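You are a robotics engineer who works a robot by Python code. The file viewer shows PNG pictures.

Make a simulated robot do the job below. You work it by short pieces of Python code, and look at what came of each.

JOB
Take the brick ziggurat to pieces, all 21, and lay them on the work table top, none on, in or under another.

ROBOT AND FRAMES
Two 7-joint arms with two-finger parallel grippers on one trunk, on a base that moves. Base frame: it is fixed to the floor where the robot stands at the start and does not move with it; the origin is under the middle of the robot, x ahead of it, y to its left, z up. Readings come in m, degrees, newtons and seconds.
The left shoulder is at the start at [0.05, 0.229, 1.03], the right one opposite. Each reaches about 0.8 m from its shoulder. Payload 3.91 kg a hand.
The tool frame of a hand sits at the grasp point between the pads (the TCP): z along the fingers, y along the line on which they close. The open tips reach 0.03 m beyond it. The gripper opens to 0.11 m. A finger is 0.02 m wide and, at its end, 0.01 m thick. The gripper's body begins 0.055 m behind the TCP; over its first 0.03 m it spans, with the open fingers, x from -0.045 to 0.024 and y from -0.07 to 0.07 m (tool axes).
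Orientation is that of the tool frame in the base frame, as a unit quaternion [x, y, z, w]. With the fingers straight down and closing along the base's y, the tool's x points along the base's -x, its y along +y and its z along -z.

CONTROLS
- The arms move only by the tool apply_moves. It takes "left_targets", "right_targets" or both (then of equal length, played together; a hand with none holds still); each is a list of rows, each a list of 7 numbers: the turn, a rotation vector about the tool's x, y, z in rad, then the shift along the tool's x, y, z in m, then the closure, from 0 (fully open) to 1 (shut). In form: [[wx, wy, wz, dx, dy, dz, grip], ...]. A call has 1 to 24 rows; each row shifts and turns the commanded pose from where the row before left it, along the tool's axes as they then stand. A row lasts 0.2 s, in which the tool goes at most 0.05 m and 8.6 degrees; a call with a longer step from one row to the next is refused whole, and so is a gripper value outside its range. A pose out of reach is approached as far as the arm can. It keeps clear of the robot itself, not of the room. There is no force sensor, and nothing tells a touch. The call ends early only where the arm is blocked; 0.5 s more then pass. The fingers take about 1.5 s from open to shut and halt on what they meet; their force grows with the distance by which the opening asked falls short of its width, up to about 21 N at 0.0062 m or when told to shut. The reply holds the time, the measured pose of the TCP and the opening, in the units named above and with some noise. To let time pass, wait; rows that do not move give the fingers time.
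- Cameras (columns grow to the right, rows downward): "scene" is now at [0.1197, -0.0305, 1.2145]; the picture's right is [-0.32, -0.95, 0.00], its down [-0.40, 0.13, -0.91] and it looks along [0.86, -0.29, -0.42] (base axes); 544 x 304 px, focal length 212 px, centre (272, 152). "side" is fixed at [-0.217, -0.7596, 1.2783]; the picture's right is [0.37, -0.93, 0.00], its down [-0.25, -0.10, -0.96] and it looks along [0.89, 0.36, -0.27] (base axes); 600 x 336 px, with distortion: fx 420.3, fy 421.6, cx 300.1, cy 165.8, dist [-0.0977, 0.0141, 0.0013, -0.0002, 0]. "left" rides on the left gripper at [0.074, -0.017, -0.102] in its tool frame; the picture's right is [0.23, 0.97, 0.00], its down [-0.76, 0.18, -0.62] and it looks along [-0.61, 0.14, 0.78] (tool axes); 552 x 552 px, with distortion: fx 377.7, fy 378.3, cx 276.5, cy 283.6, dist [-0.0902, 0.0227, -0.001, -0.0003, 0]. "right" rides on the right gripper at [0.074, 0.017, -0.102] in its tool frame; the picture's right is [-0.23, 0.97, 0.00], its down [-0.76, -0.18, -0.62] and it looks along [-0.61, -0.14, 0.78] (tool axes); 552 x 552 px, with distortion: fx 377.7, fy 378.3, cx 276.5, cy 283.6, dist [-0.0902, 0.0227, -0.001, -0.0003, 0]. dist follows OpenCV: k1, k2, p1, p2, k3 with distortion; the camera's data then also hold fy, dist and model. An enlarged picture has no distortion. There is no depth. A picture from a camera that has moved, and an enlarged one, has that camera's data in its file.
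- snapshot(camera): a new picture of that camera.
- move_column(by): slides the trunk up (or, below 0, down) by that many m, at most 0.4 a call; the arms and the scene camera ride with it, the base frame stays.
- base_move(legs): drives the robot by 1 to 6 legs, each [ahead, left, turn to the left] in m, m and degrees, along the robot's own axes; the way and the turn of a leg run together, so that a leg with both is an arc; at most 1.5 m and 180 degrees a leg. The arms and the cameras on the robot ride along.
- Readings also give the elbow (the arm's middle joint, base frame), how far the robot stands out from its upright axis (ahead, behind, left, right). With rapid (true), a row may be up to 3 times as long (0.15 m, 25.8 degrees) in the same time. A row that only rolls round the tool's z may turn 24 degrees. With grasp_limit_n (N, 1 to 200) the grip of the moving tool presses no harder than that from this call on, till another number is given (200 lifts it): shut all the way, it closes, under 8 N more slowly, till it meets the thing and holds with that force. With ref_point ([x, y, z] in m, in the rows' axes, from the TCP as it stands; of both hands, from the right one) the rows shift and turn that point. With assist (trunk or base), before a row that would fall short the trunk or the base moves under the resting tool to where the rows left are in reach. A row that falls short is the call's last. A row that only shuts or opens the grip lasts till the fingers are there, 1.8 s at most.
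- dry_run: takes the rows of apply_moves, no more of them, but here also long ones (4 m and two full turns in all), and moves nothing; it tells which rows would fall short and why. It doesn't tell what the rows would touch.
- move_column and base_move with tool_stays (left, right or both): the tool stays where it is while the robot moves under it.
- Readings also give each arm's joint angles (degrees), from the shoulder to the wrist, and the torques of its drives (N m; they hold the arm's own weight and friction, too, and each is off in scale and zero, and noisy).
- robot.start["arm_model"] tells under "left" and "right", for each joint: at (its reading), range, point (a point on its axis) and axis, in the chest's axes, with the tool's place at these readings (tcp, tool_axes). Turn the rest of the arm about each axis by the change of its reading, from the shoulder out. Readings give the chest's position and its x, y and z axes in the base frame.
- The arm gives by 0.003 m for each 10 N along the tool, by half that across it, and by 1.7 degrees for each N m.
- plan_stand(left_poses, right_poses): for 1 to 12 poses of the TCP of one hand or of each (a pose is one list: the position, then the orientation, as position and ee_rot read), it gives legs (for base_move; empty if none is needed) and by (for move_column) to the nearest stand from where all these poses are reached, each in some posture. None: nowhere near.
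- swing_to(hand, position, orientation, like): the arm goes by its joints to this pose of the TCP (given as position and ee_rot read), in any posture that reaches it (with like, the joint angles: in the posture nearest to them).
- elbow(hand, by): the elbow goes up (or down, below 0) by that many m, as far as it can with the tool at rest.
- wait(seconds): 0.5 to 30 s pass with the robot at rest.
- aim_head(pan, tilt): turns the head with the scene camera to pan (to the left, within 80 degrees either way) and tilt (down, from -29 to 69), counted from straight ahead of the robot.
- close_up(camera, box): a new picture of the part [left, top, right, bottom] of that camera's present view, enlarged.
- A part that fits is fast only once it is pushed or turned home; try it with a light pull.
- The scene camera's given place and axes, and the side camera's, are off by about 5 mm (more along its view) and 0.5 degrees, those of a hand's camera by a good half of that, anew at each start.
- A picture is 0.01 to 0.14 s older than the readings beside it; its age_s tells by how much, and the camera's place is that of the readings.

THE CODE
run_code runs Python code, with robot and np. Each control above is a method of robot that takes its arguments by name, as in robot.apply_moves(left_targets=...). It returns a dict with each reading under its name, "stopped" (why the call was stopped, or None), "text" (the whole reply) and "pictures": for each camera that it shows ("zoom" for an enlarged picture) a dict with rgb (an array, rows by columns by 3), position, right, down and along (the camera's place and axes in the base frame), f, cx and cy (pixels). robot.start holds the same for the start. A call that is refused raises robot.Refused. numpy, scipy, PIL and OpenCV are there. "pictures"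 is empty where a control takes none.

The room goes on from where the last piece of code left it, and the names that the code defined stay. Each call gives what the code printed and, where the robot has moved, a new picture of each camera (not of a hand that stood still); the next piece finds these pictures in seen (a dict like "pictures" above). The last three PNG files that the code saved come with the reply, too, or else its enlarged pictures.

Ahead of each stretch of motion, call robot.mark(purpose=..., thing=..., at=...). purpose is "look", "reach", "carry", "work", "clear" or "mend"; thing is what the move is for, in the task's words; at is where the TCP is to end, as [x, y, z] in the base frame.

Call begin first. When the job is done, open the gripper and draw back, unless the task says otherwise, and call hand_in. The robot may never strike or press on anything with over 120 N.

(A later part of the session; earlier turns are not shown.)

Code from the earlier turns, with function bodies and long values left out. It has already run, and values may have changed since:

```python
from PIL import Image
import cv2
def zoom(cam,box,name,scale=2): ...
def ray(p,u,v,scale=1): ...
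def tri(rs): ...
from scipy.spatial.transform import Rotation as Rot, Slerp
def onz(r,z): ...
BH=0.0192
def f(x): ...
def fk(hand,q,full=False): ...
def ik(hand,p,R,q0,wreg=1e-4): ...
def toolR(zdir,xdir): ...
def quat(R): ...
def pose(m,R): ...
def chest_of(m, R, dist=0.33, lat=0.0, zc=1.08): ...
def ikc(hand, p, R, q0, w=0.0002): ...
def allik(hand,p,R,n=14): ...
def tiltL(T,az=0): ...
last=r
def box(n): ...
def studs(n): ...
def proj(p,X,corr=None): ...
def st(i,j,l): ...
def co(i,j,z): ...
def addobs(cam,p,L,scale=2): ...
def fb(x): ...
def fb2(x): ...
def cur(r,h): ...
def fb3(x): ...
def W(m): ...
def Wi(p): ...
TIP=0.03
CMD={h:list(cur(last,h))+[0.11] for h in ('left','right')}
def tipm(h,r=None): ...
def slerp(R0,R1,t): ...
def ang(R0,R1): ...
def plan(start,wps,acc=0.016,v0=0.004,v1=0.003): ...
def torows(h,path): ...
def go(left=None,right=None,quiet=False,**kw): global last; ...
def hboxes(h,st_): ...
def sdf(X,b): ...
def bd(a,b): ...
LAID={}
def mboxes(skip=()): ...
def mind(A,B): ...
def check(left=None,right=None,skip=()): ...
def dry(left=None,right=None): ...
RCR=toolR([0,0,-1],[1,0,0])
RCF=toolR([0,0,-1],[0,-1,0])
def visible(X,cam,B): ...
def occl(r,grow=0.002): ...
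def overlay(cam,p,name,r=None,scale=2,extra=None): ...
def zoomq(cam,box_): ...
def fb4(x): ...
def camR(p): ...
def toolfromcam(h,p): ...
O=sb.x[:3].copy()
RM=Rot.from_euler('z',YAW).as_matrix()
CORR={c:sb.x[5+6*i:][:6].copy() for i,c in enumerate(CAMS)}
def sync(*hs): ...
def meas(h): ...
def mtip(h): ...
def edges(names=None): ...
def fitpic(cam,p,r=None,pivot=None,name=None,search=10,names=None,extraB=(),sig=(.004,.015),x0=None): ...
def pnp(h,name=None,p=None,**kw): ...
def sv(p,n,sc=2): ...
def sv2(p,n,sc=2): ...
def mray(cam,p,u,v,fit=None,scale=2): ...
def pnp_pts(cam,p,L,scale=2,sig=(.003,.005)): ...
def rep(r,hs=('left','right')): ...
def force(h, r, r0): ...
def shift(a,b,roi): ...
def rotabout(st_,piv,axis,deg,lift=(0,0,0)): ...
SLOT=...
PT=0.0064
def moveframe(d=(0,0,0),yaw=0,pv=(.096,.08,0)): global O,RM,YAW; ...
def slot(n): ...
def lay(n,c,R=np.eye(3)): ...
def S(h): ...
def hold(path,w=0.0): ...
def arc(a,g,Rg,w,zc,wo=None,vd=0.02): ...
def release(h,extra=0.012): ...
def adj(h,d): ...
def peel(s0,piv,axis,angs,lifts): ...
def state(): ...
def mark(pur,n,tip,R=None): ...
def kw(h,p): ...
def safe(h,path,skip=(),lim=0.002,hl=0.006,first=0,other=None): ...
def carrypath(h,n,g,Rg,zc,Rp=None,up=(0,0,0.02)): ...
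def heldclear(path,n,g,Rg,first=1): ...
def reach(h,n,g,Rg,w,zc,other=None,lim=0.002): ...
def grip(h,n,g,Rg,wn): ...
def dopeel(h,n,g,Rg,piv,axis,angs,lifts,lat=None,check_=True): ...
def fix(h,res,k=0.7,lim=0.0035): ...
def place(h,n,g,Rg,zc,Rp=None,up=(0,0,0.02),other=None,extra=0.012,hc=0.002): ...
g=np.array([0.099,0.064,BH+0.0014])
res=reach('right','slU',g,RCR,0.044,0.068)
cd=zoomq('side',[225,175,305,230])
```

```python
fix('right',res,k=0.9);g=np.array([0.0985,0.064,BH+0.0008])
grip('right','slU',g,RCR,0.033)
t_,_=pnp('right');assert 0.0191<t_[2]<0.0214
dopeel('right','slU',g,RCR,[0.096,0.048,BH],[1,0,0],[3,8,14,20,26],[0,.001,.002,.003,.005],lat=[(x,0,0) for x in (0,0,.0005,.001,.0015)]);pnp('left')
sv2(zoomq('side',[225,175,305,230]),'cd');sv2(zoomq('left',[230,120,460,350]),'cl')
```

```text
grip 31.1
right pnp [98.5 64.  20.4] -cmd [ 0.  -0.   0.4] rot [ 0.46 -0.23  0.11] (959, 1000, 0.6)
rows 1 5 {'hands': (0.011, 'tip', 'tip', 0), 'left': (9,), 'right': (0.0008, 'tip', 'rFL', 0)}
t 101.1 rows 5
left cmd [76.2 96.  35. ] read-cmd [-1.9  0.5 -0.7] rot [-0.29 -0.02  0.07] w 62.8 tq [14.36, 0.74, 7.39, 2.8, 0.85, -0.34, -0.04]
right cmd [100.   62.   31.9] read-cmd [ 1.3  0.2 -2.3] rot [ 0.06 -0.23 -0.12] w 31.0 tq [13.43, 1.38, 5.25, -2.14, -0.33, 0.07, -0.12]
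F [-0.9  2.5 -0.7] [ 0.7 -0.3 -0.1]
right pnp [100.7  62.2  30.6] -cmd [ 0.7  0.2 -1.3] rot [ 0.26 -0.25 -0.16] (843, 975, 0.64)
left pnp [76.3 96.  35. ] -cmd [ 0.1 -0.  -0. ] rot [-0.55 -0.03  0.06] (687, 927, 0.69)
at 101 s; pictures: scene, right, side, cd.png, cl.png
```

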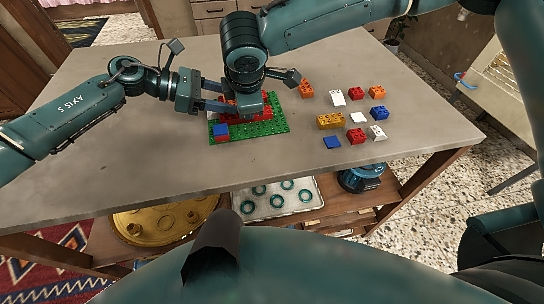

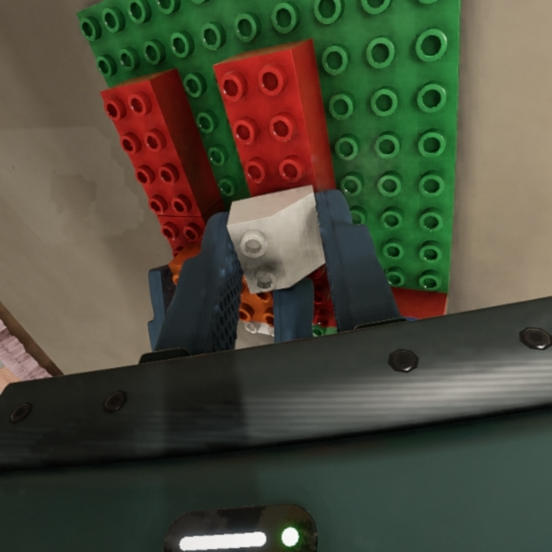

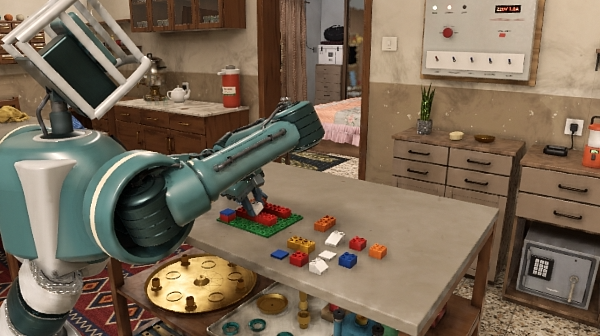

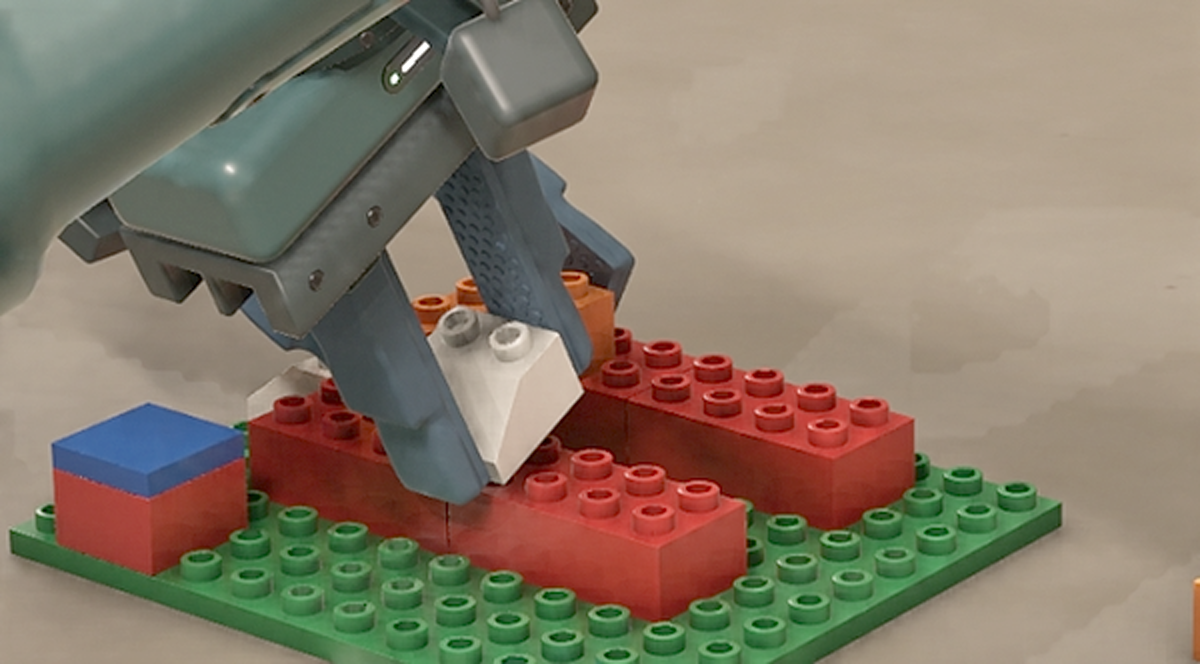

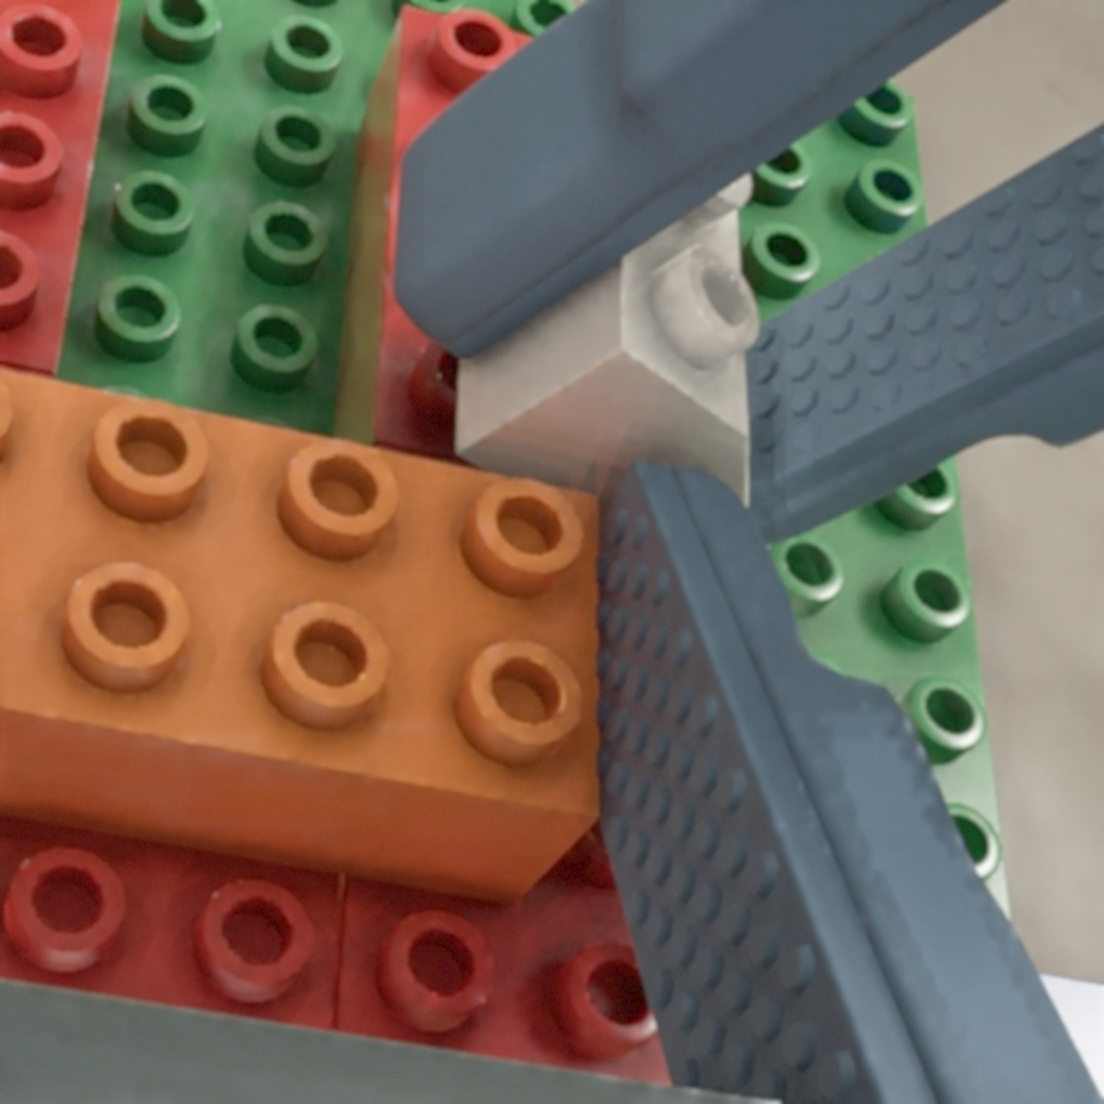

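```python
place('right','slU',g,RCR,0.045,up=(0.008,0,0.02))
g=np.array([0.128,0.064,0.0095])
fix('right',reach('right','rFR',g,RCR,0.044,0.055))
grip('right','rFR',g,RCR,0.032)
dopeel('right','rFR',g,RCR,[0.128,0.048,0],[1,0,0],[3,8,13,18,24,29],[0,.001,.002,.003,.004,.005]);pnp('left')
sv2(zoomq('side',[225,175,305,230]),'cd');sv2(zoomq('left',[200,80,460,340]),'cl')
```

```text
rows 1 12 {'hands': (0.0393, 'tip', 'tip', 0), 'left': (9,), 'right': (0.0016, 'tip', 'table', 11)}
held (0.0226, 'slU', 'rFR_studs', 1)
t 104.2 rows 13
left cmd [76.2 96.  35. ] read-cmd [-1.9  0.5 -0.7] rot [-0.29 -0.02  0.07] w 62.8 tq [13.88, 0.63, 7.04, 2.55, 0.72, -0.41, 0.05]
right cmd [484.7   3.6  -4.8] read-cmd [ 1.2 -0.2 -1.5] rot [ 0.25 -0.05 -0.03] w 30.8 tq [9.87, -2.98, 5.43, -0.81, -0.11, 0.13, -0.07]
rows 1 14 {'hands': (0.0397, 'tip', 'fing', 12), 'left': (9,), 'right': (0.0051, 'tip', 'plate_studs', 13)}
t 107.9 rows 14
left cmd [76.2 96.  35. ] read-cmd [-1.9  0.5 -0.7] rot [-0.29 -0.02  0.07] w 62.8 tq [13.84, 0.43, 7.55, 2.44, 0.82, -0.44, 0.11]
right cmd [128.   64.    9.5] read-cmd [ 0.3  0.2 -2.5] rot [-0.12 -0.34 -0.03] w 43.6 tq [14.79, 1.3, 5.18, -1.91, -0.06, 0.1, -0.09]
right pnp [128.7  64.4   7.6] -cmd [ 0.7  0.4 -1.9] rot [ 0.03 -0.42 -0.  ] (889, 954, 0.6)
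grip 30.5
rows 1 6 {'hands': (0.0376, 'tip', 'tip', 4), 'left': (9,), 'right': (0.0044, 'tip', 'plate_studs', 5)}
t 110.2 rows 6
left cmd [76.2 96.  35. ] read-cmd [-2.1  0.5 -0.7] rot [-0.36  0.16  0.14] w 62.8 tq [14.61, 0.67, 7.11, 2.8, 0.56, -0.34, 0.07]
right cmd [128.   57.4  21.1] read-cmd [ 0.1 -1.6 -0.4] rot [ 0.18 -0.3   0.01] w 30.5 tq [13.17, 0.52, 4.83, -2.26, -0.34, -0.06, -0.1]
F [-0.9  2.2 -4.3] [-0.6  1.2  0.9]
right pnp [128.3  57.9  21.3] -cmd [0.3 0.5 0.2] rot [ 0.29 -0.53 -0.03] (740, 903, 0.64)
left pnp [76.3 96.1 35. ] -cmd [ 0.1  0.1 -0. ] rot [-0.58  0.02  0.06] (688, 975, 0.7)
at 110 s; pictures: scene, right, side, cd.png, cl.png
```

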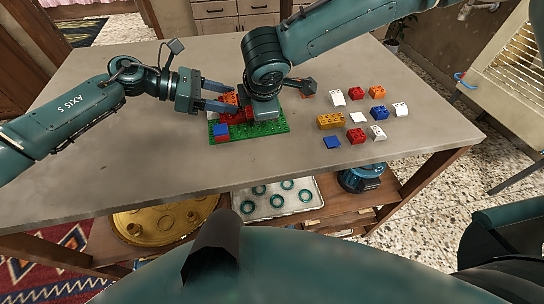

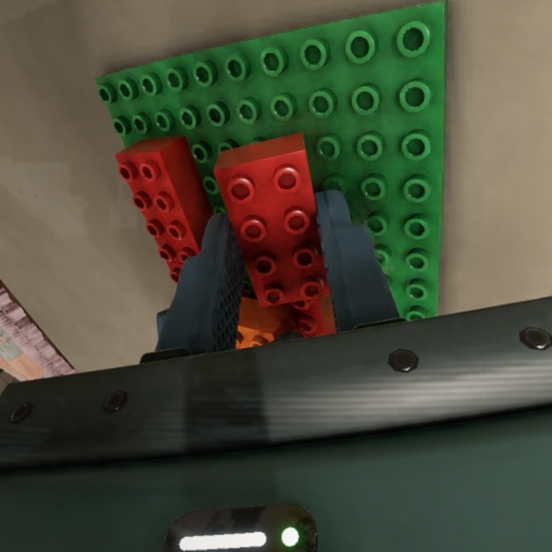

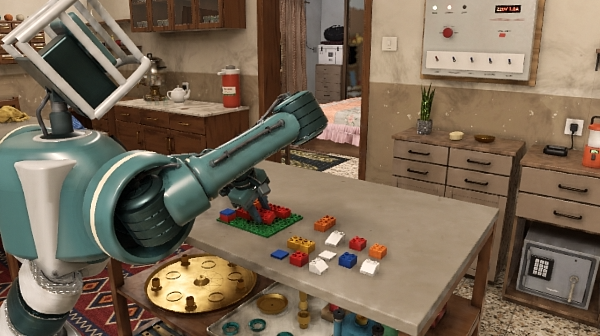

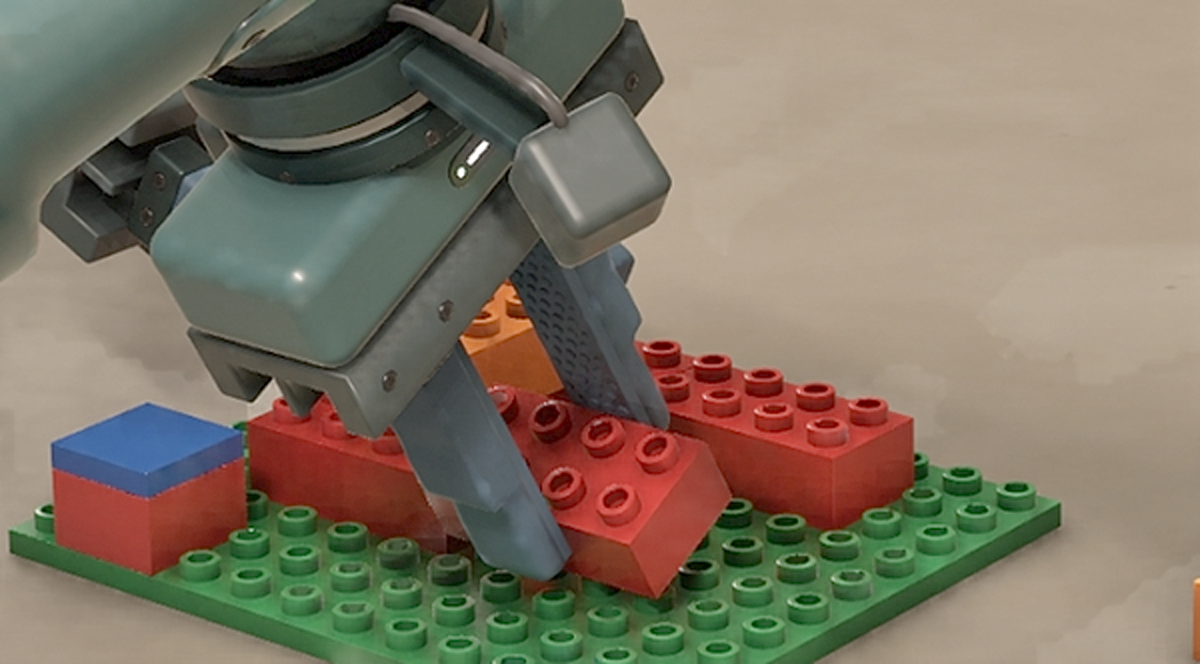

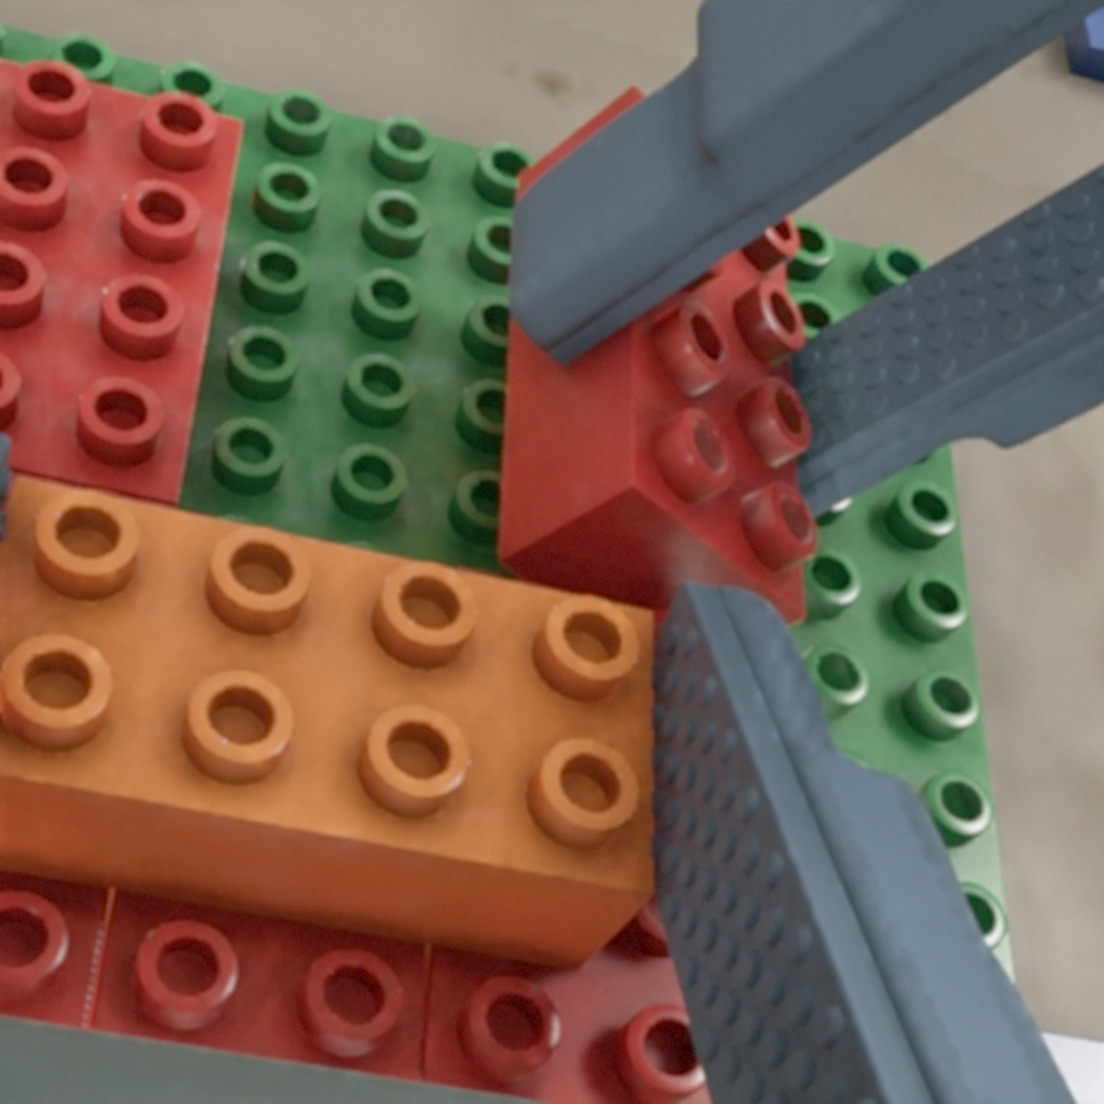

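```python
SLOT['rFR']=(.375,.165);SLOT['rBR']=(.29,.165)
place('right','rFR',g,RCR,0.058,up=(0.008,0,0.03))
g=np.array([0.128,0.128,0.0095])
fix('right',reach('right','rBR',g,RCR,0.044,0.055))
grip('right','rBR',g,RCR,0.032)
dopeel('right','rBR',g,RCR,[0.128,0.112,0],[1,0,0],[3,8,13,18,24,29],[0,.001,.002,.003,.004,.005]);pnp('left')
sv2(zoomq('side',[225,175,305,230]),'cd');sv2(zoomq('left',[140,40,420,320]),'cl')
```

```text
rows 1 10 {'hands': (0.055, 'tip', 'tip', 0), 'left': (9,), 'right': (0.0103, 'tip', 'table', 9)}
held (0.0231, 'rFR', 'rFL', 1)
t 112.8 rows 11
left cmd [76.2 96.  35. ] read-cmd [-2.   0.6 -0.7] rot [-0.36  0.16  0.14] w 62.8 tq [13.91, 0.22, 7.46, 3.16, 0.75, -0.47, -0.06]
right cmd [378.3 164.3   3.9] read-cmd [ 2.4 -0.5 -0.3] rot [ 0.04 -0.32 -0.1 ] w 30.5 tq [16.55, -0.12, 4.03, -1.85, -0.03, 0.1, -0.04]
rows 1 11 {'hands': (0.0395, 'tip', 'tip', 9), 'left': (9,), 'right': (0.0051, 'tip', 'plate_studs', 10)}
t 116.2 rows 11
left cmd [76.2 96.  35. ] read-cmd [-1.9  0.5 -0.7] rot [-0.36  0.16  0.14] w 62.8 tq [14.37, 0.62, 7.74, 2.23, 0.75, -0.46, 0.02]
right cmd [128.  128.    9.5] read-cmd [ 0.9 -0.7 -0.5] rot [ 0.25 -0.05 -0.36] w 43.7 tq [16.86, 1.73, 4.45, -2.29, -0.12, 0.09, -0.03]
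right pnp [128.2 127.9  10.5] -cmd [ 0.2 -0.1  1. ] rot [ 0.64  0.   -0.25] (800, 820, 0.63)
grip 30.5
rows 1 6 {'hands': (0.0311, 'tip', 'body', 5), 'left': (9,), 'right': (0.0044, 'tip', 'plate_studs', 5)}
t 119.1 rows 6
left cmd [76.2 96.  35. ] read-cmd [-1.9  0.5 -0.7] rot [-0.33  0.09 -0.04] w 62.8 tq [14.74, 0.47, 6.95, 2.91, 0.7, -0.31, 0.03]
right cmd [128.  121.4  21.1] read-cmd [ 0.8  0.1 -0.3] rot [-0.04  0.01  0.02] w 30.5 tq [13.63, 0.95, 5.05, -2.26, -0.35, 0.03, -0.07]
F [-1.5  0.5 -3.7] [ 0.2 -0.1 -0. ]
right pnp [128.  121.9  21.5] -cmd [0.  0.5 0.5] rot [ 0.12 -0.3  -0.05] (512, 658, 0.67)
left pnp [76.2 96.1 35.1] -cmd [-0.   0.   0.1] rot [-0.67  0.05  0.  ] (546, 823, 0.7)
at 119 s; pictures: scene, right, side, cd.png, cl.png
```

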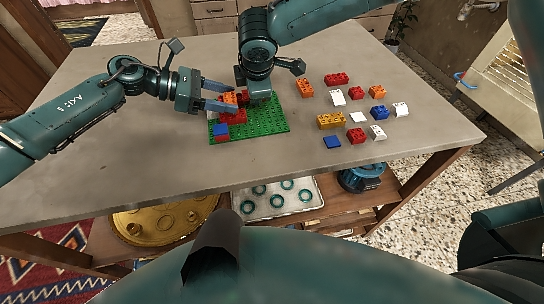

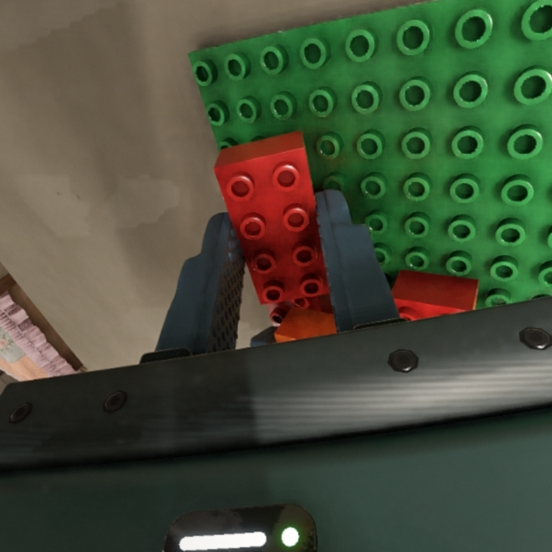

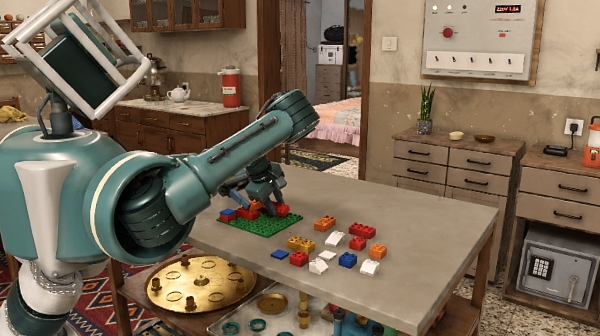

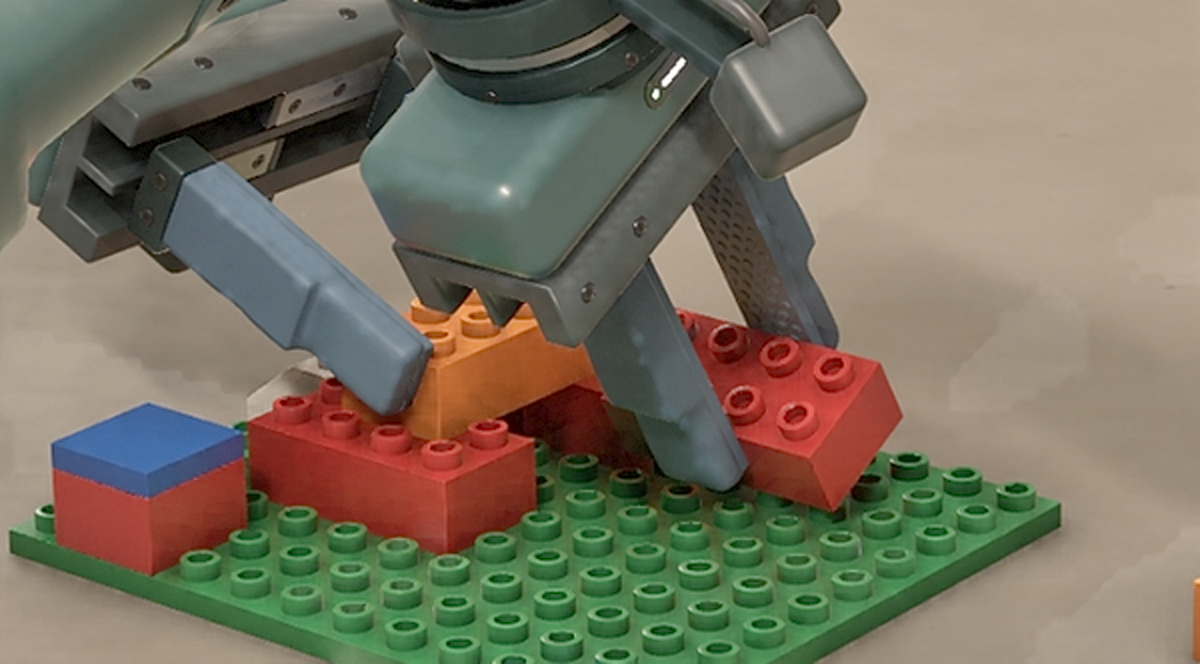

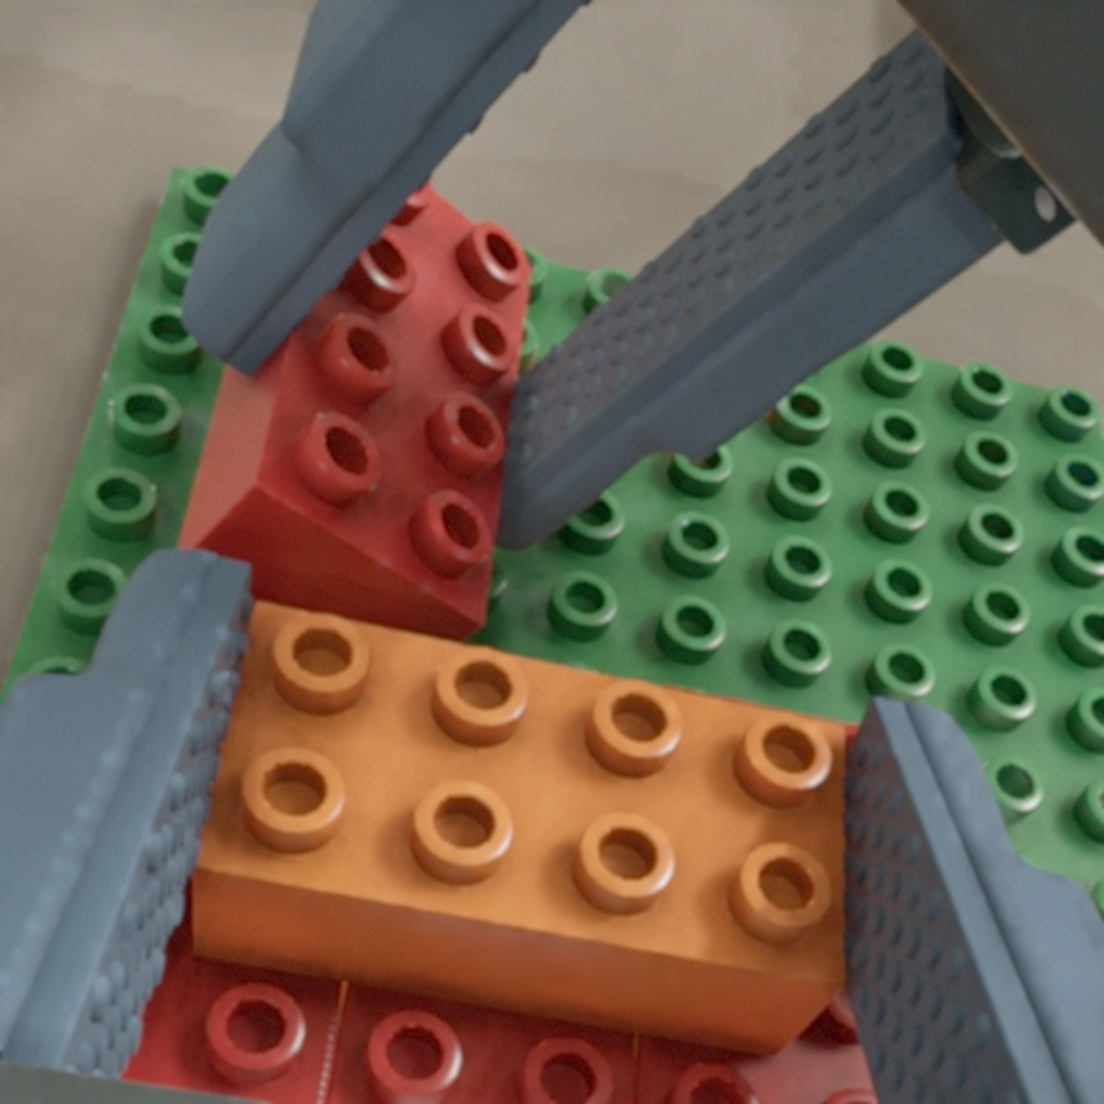

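```python
place('right','rBR',g,RCR,0.058,up=(0.008,0,0.028))
print(last['left_elbow'],last['left_joint angles'],last['right_joint angles'])
SLOT.update({'tiL':(-.065,.005),'poL':(-.13,.005),'rML':(-.195,.005),'orL':(-.065,.085),'slL':(-.125,.085),'rFL':(-.21,.085),'rBL':(-.15,.15)})
T_=np.radians(40);RH=toolR([-np.sin(T_),0,-np.cos(T_)],[np.cos(T_),0,-np.sin(T_)])
gH=np.array([0.144,0.080,0.0013])-0.01*RH[:,0]
a=S('right')
pH=plan(a,[dict(p=a[0]+[0,0,0.05],R=a[1],w=a[2],b=0.03),dict(p=gH+[0.008,0,0.035],R=RH,w=0.070,b=0.02),dict(p=gH+[0,0,0.002],v=0.014),dict(p=gH+[0,0,-0.0045],v=0.004)],v1=0.002)
check(right=pH[:-3]);check(right=pH);dry(right=pH)
old=CMD['right'];R2=RM@RH;CMD['right']=[W(gH)-TIP*R2[:,2],R2,0.07]
a=S('left');pk=peel((a[0],a[1],0.063),[0.064,0.064,BH],[1,0,0],[2.5,6,10,15,20,26],[(0,0,z) for z in (0,.001,.002,.003,.004,.005)])
check(left=pk,skip=('orL',))
for gg,R_,w_ in (([0.0185,0.096,0.0095],RCR,.044),([0.064,0.064,0.0095],RCF,.076),([0.064,0.128,0.0095],RCF,.076),([0.048,0.096,0.0095],RCF,.044),([0.032,0.016,0.02],RCF,.044)):
    print(mind(hboxes('left',(np.array(gg),R_,w_)),hboxes('right',S('right'))))
CMD['right']=old;dry(left=pk)
```

```text
rows 1 8 {'hands': (0.0532, 'tip', 'tip', 0), 'left': (9,), 'right': (0.0103, 'tip', 'table', 7)}
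held (0.0198, 'rBR', 'rBL', 1)
t 121.2 rows 9
left cmd [76.2 96.  35. ] read-cmd [ 1.  -0.3  0.2] rot [-0.05  0.2  -0.05] w 62.8 tq [14.37, 0.49, 7.7, 2.76, 0.98, -0.38, 0.01]
right cmd [293.3 164.9   3.9] read-cmd [ 3.2 -0.7 15.2] rot [ 0.6   0.4  -0.19] w 30.6 tq [2.18, -2.31, -0.54, 1.69, 0.42, 0.43, -0.06]
[0.6644, 0.2082, 0.9345] [67.9, 31.1, -71.5, 76.9, -53.4, 53.4, -66.5] [103.3, 24.3, -118.7, 53.9, 114.0, -79.1, -65.9]
rows 1 8 {'hands': (0.0534, 'tip', 'tip', 7), 'left': (9,), 'right': (0.0053, 'tip', 'rBR', 0)}
rows 1 11 {'hands': (0.0534, 'tip', 'tip', 7), 'left': (9,), 'right': (-0.0032, 'tip', 'plate', 10)}
every row is in reach
rows 6 1 {'hands': (0.0559, 'tip', 'tip', 5), 'left': (0.0019, 'tip', 'rFL_studs', 0), 'right': (9,)}
(0.0516, 'cam', 'body')
(0.019, 'tip', 'tip')
(0.0167, 'tip', 'tip')
(0.0385, 'body', 'body')
(0.0546, 'body', 'body')
every row is in reach
at 122 s; pictures: scene, right, side
```

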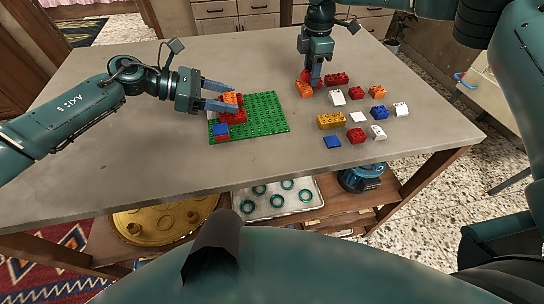

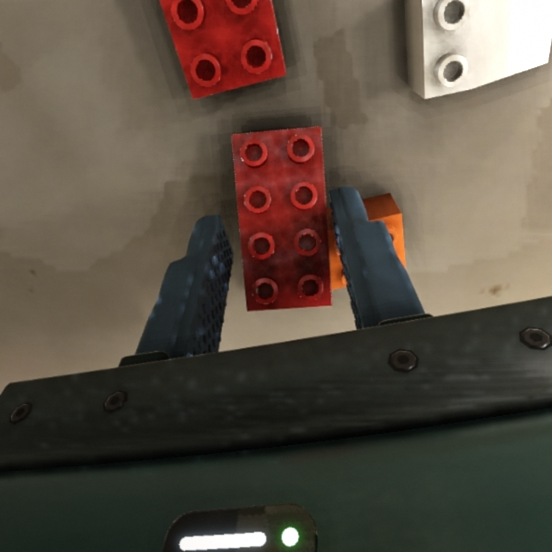

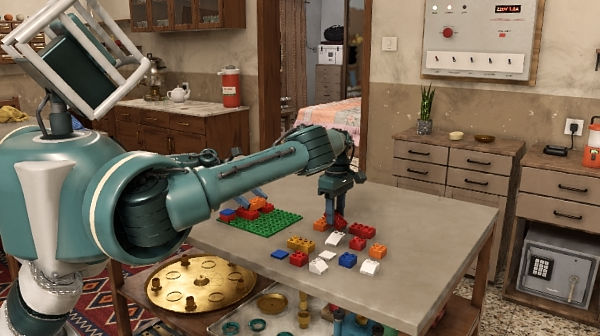

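```python
print(last['text'])
sv2(zoomq('side',[295,190,375,245]),'cd');sv2(zoomq('scene',[285,55,355,105]),'cs');sv2(zoomq('left',[170,0,400,150]),'cl')
```

```text
t: 121.8
left_position: [0.8014, -0.1957, 0.8542]
left_ee_rot: [-0.519, 0.665, -0.328, -0.425]
left_width: 0.0628
left_joint angles: [67.9, 31.1, -71.5, 76.9, -53.4, 53.4, -66.5]
left_joint torques: [14.96, 0.75, 7.2, 3.06, 0.81, -0.57, 0.08]
left_elbow: [0.6644, 0.2082, 0.9345]
right_position: [0.8084, -0.4535, 0.8495]
right_ee_rot: [-0.614, 0.789, 0.001, 0.002]
right_width: 0.0417
right_joint angles: [103.3, 24.3, -118.7, 53.9, 114.0, -79.1, -65.9]
right_joint torques: [7.8, -1.52, 0.88, 0.02, 0.47, -0.21, -0.08]
right_elbow: [0.5118, -0.4868, 1.0862]
right joints allow a turn about the tool's z of: [240.0, -110.0]
trunk travel left (down, up): [-0.25, 0.253]
robot x, y, heading: [0.2748, -0.0762, -14.5]
stands out: [0.667, 0.295, 0.445, 0.412]
chest position: [0.2736, -0.0757, 1.0293]
chest axes: [[0.9691, -0.2467, 0.0011], [0.2467, 0.9691, -0.0004], [-0.001, 0.0006, 1.0]]
head pan, tilt: [-12.1, 52.0]
at 122 s; pictures: cd.png, cs.png, cl.png
```

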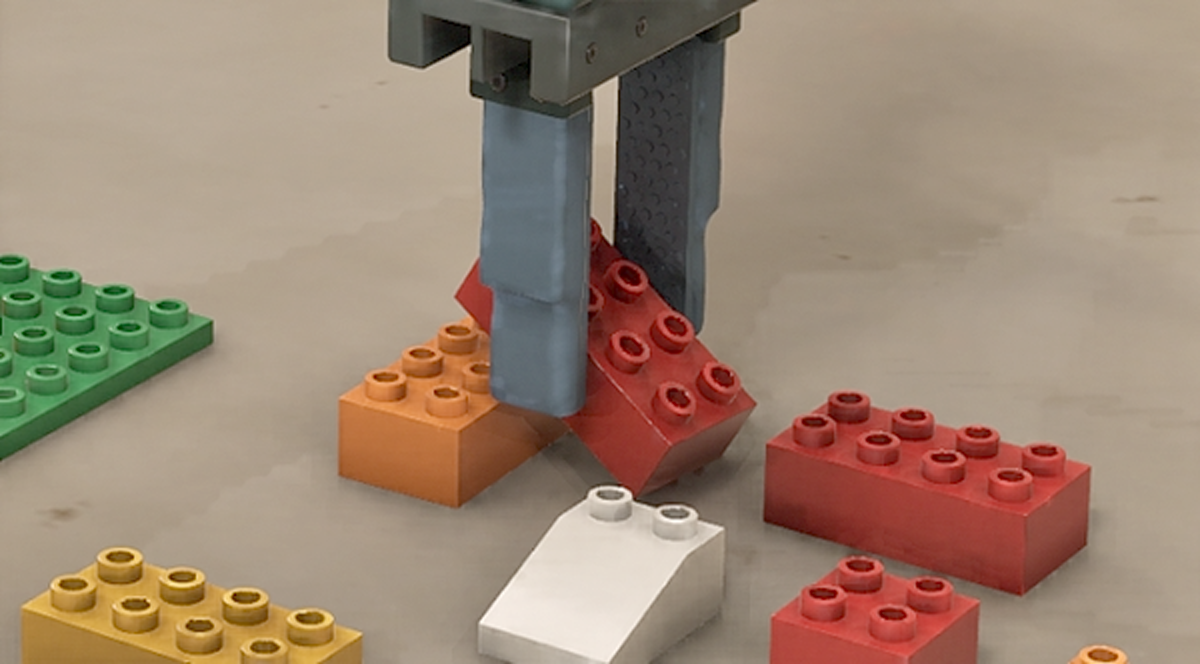

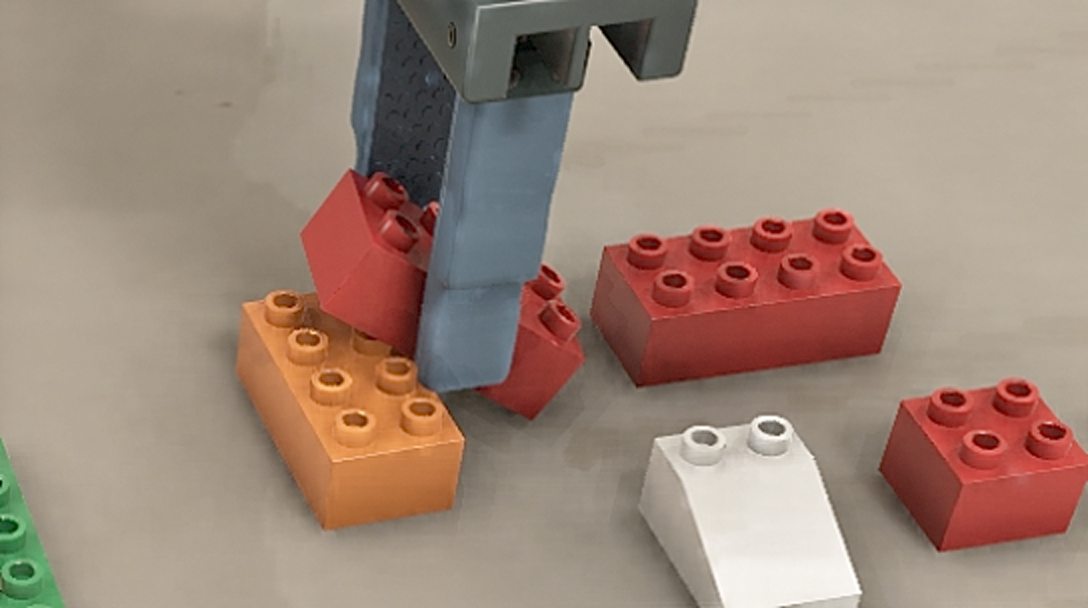

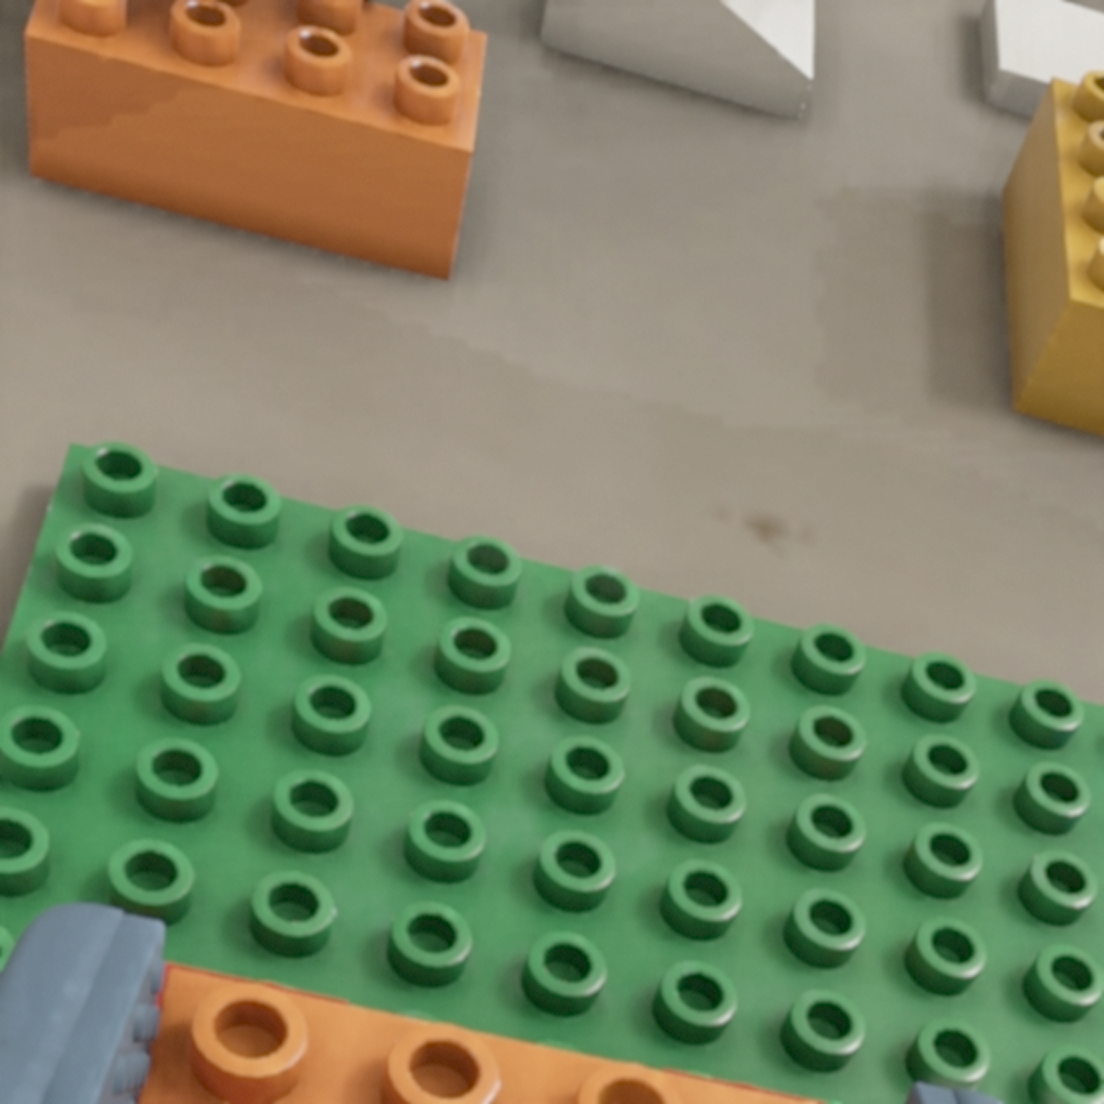

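```python
cd=zoomq('side',[295,190,375,245]);cs=zoomq('scene',[285,55,355,105])
A=tri([mray('side',cd,632,492),mray('scene',cs,531,420)]);B=tri([mray('side',cd,455,296),mray('scene',cs,322,308)]);C=tri([mray('side',cd,668,445),mray('scene',cs,584,360)])
print(A,B,C,np.degrees(np.arctan2(B[0][2]-A[0][2],A[0][0]-B[0][0])),np.linalg.norm(A[0]-B[0]))
for a_,b_ in (((458,505),(450,509)),((339,476),(327,529))): print('orange corner',tri([mray('side',cd,*a_),mray('scene',cs,*b_)]))
print('tip',tipm('right',last)[0],mtip('right')[0])
def survey(cam='scene',box_=(120,40,430,180),name='sv'):
    p=zoomq(cam,box_);im=cv2.resize(p['rgb'],None,fx=2,fy=2,interpolation=cv2.INTER_CUBIC).copy()
    for n,b in list(LAID.items())+[('plate',('plate',np.array([.096,.08,-PT/2]),np.eye(3),np.array([.096,.08,PT/2])))]:
        X=b[1]+(np.array([[-1,-1,-1],[1,-1,-1],[1,1,-1],[-1,1,-1]])*b[3])@b[2].T
        uv=(proj(p,O+X@RM.T,CORR[cam])+.5)*2-.5;cv2.polylines(im,[uv.astype(np.int32)],True,(0,255,255),1,cv2.LINE_AA)
    Image.fromarray(im).save(name+'.png')
survey(box_=(190,55,420,160));survey('side',(215,180,400,290),'sv2')
```

```text
(array([ 0.31766217,  0.14243635, -0.00477368]), [np.float64(0.0002760866596083125), np.float64(0.0002760866596082275)]) (array([0.26475792, 0.15088158, 0.02730732]), [np.float64(0.00026306714531759836), np.float64(0.00026306714531763143)]) (array([0.32756735, 0.14119642, 0.0103162 ]), [np.float64(0.0003110715063941021), np.float64(0.0003110715063941242)]) 31.232517946298273 0.06244494435207224
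orange corner (array([ 0.28833907,  0.11599779, -0.00595548]), [np.float64(0.00028475918822327333), np.float64(0.00028475918822326677)])
orange corner (array([ 0.25792847,  0.1140655 , -0.0057108 ]), [np.float64(0.0003774692092146018), np.float64(0.0003774692092146724)])
tip [0.29551793 0.1647134  0.01251207] [0.29372635 0.16320974 0.01309834]
at 122 s; pictures: sv.png, sv2.png
```

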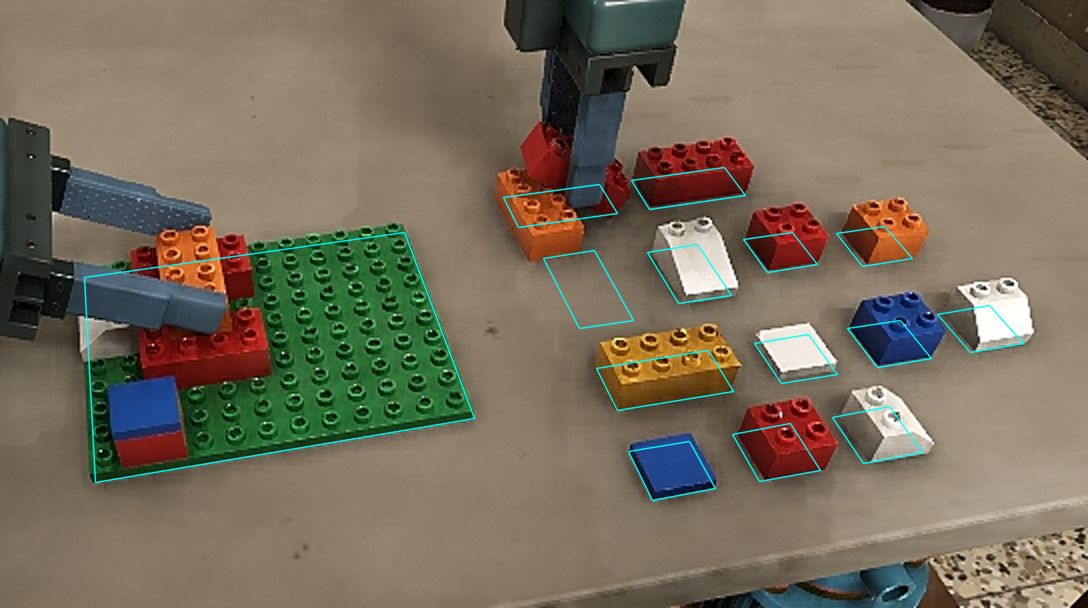

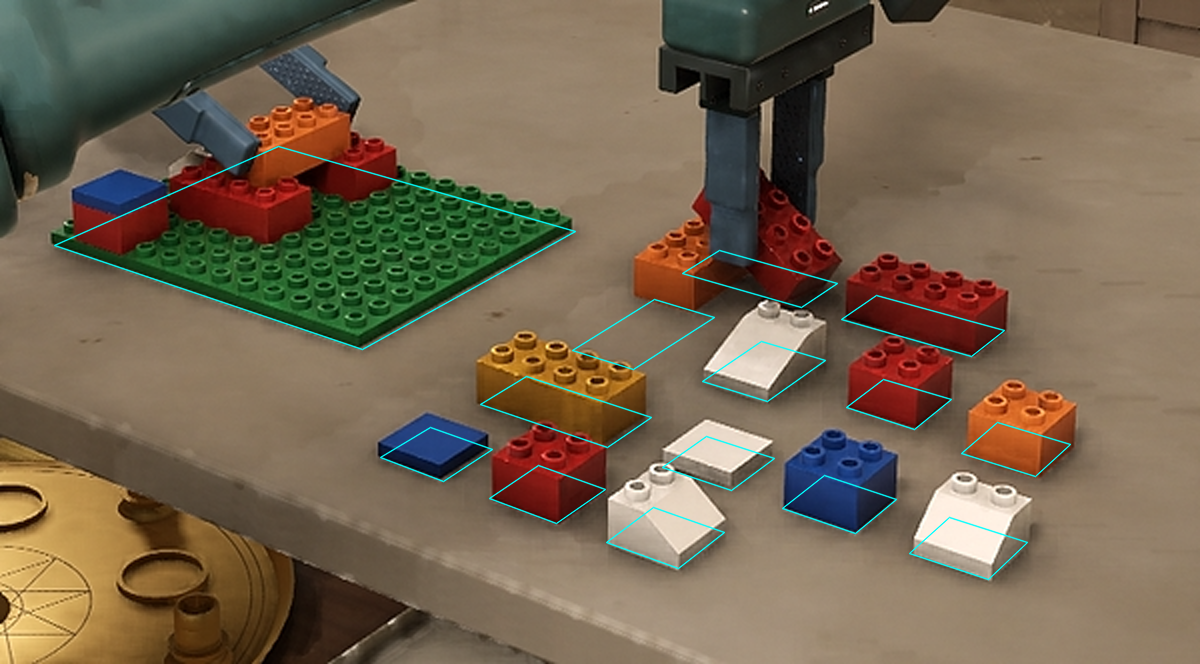

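```python
lay('orR',(0.272,0.147),Rot.from_euler('z',3.6,degrees=True).as_matrix());LAID.pop('rBR')
a=S('right');gm=np.array([a[0][0],0.164,0.0195])
mark('mend','rBR',gm,RCR)
r=go(right=[(a[0]+(gm-a[0])*0.55,RCR,a[2]),(gm,RCR,a[2]),(gm,RCR,0.039),(gm,RCR,0.0)])
cd=zoomq('side',[295,190,375,245]);cs=zoomq('scene',[285,55,355,105]);sv2(cd,'cd');sv2(cs,'cs')
```

```text
t 123.4 rows 4
left cmd [76.2 96.  35. ] read-cmd [-1.6 -0.2 -0.7] rot [-0.27  0.17  0.  ] w 62.8 tq [14.51, 0.41, 7.06, 2.67, 0.82, -0.49, 0.0]
right cmd [293.3 164.   19.5] read-cmd [ 1.3 -0.8  0.7] rot [ 0.43 -0.19 -0.19] w 30.9 tq [16.34, -0.59, 4.0, -2.15, 0.01, 0.06, -0.06]
at 123 s; pictures: scene, right, side, cd.png, cs.png
```

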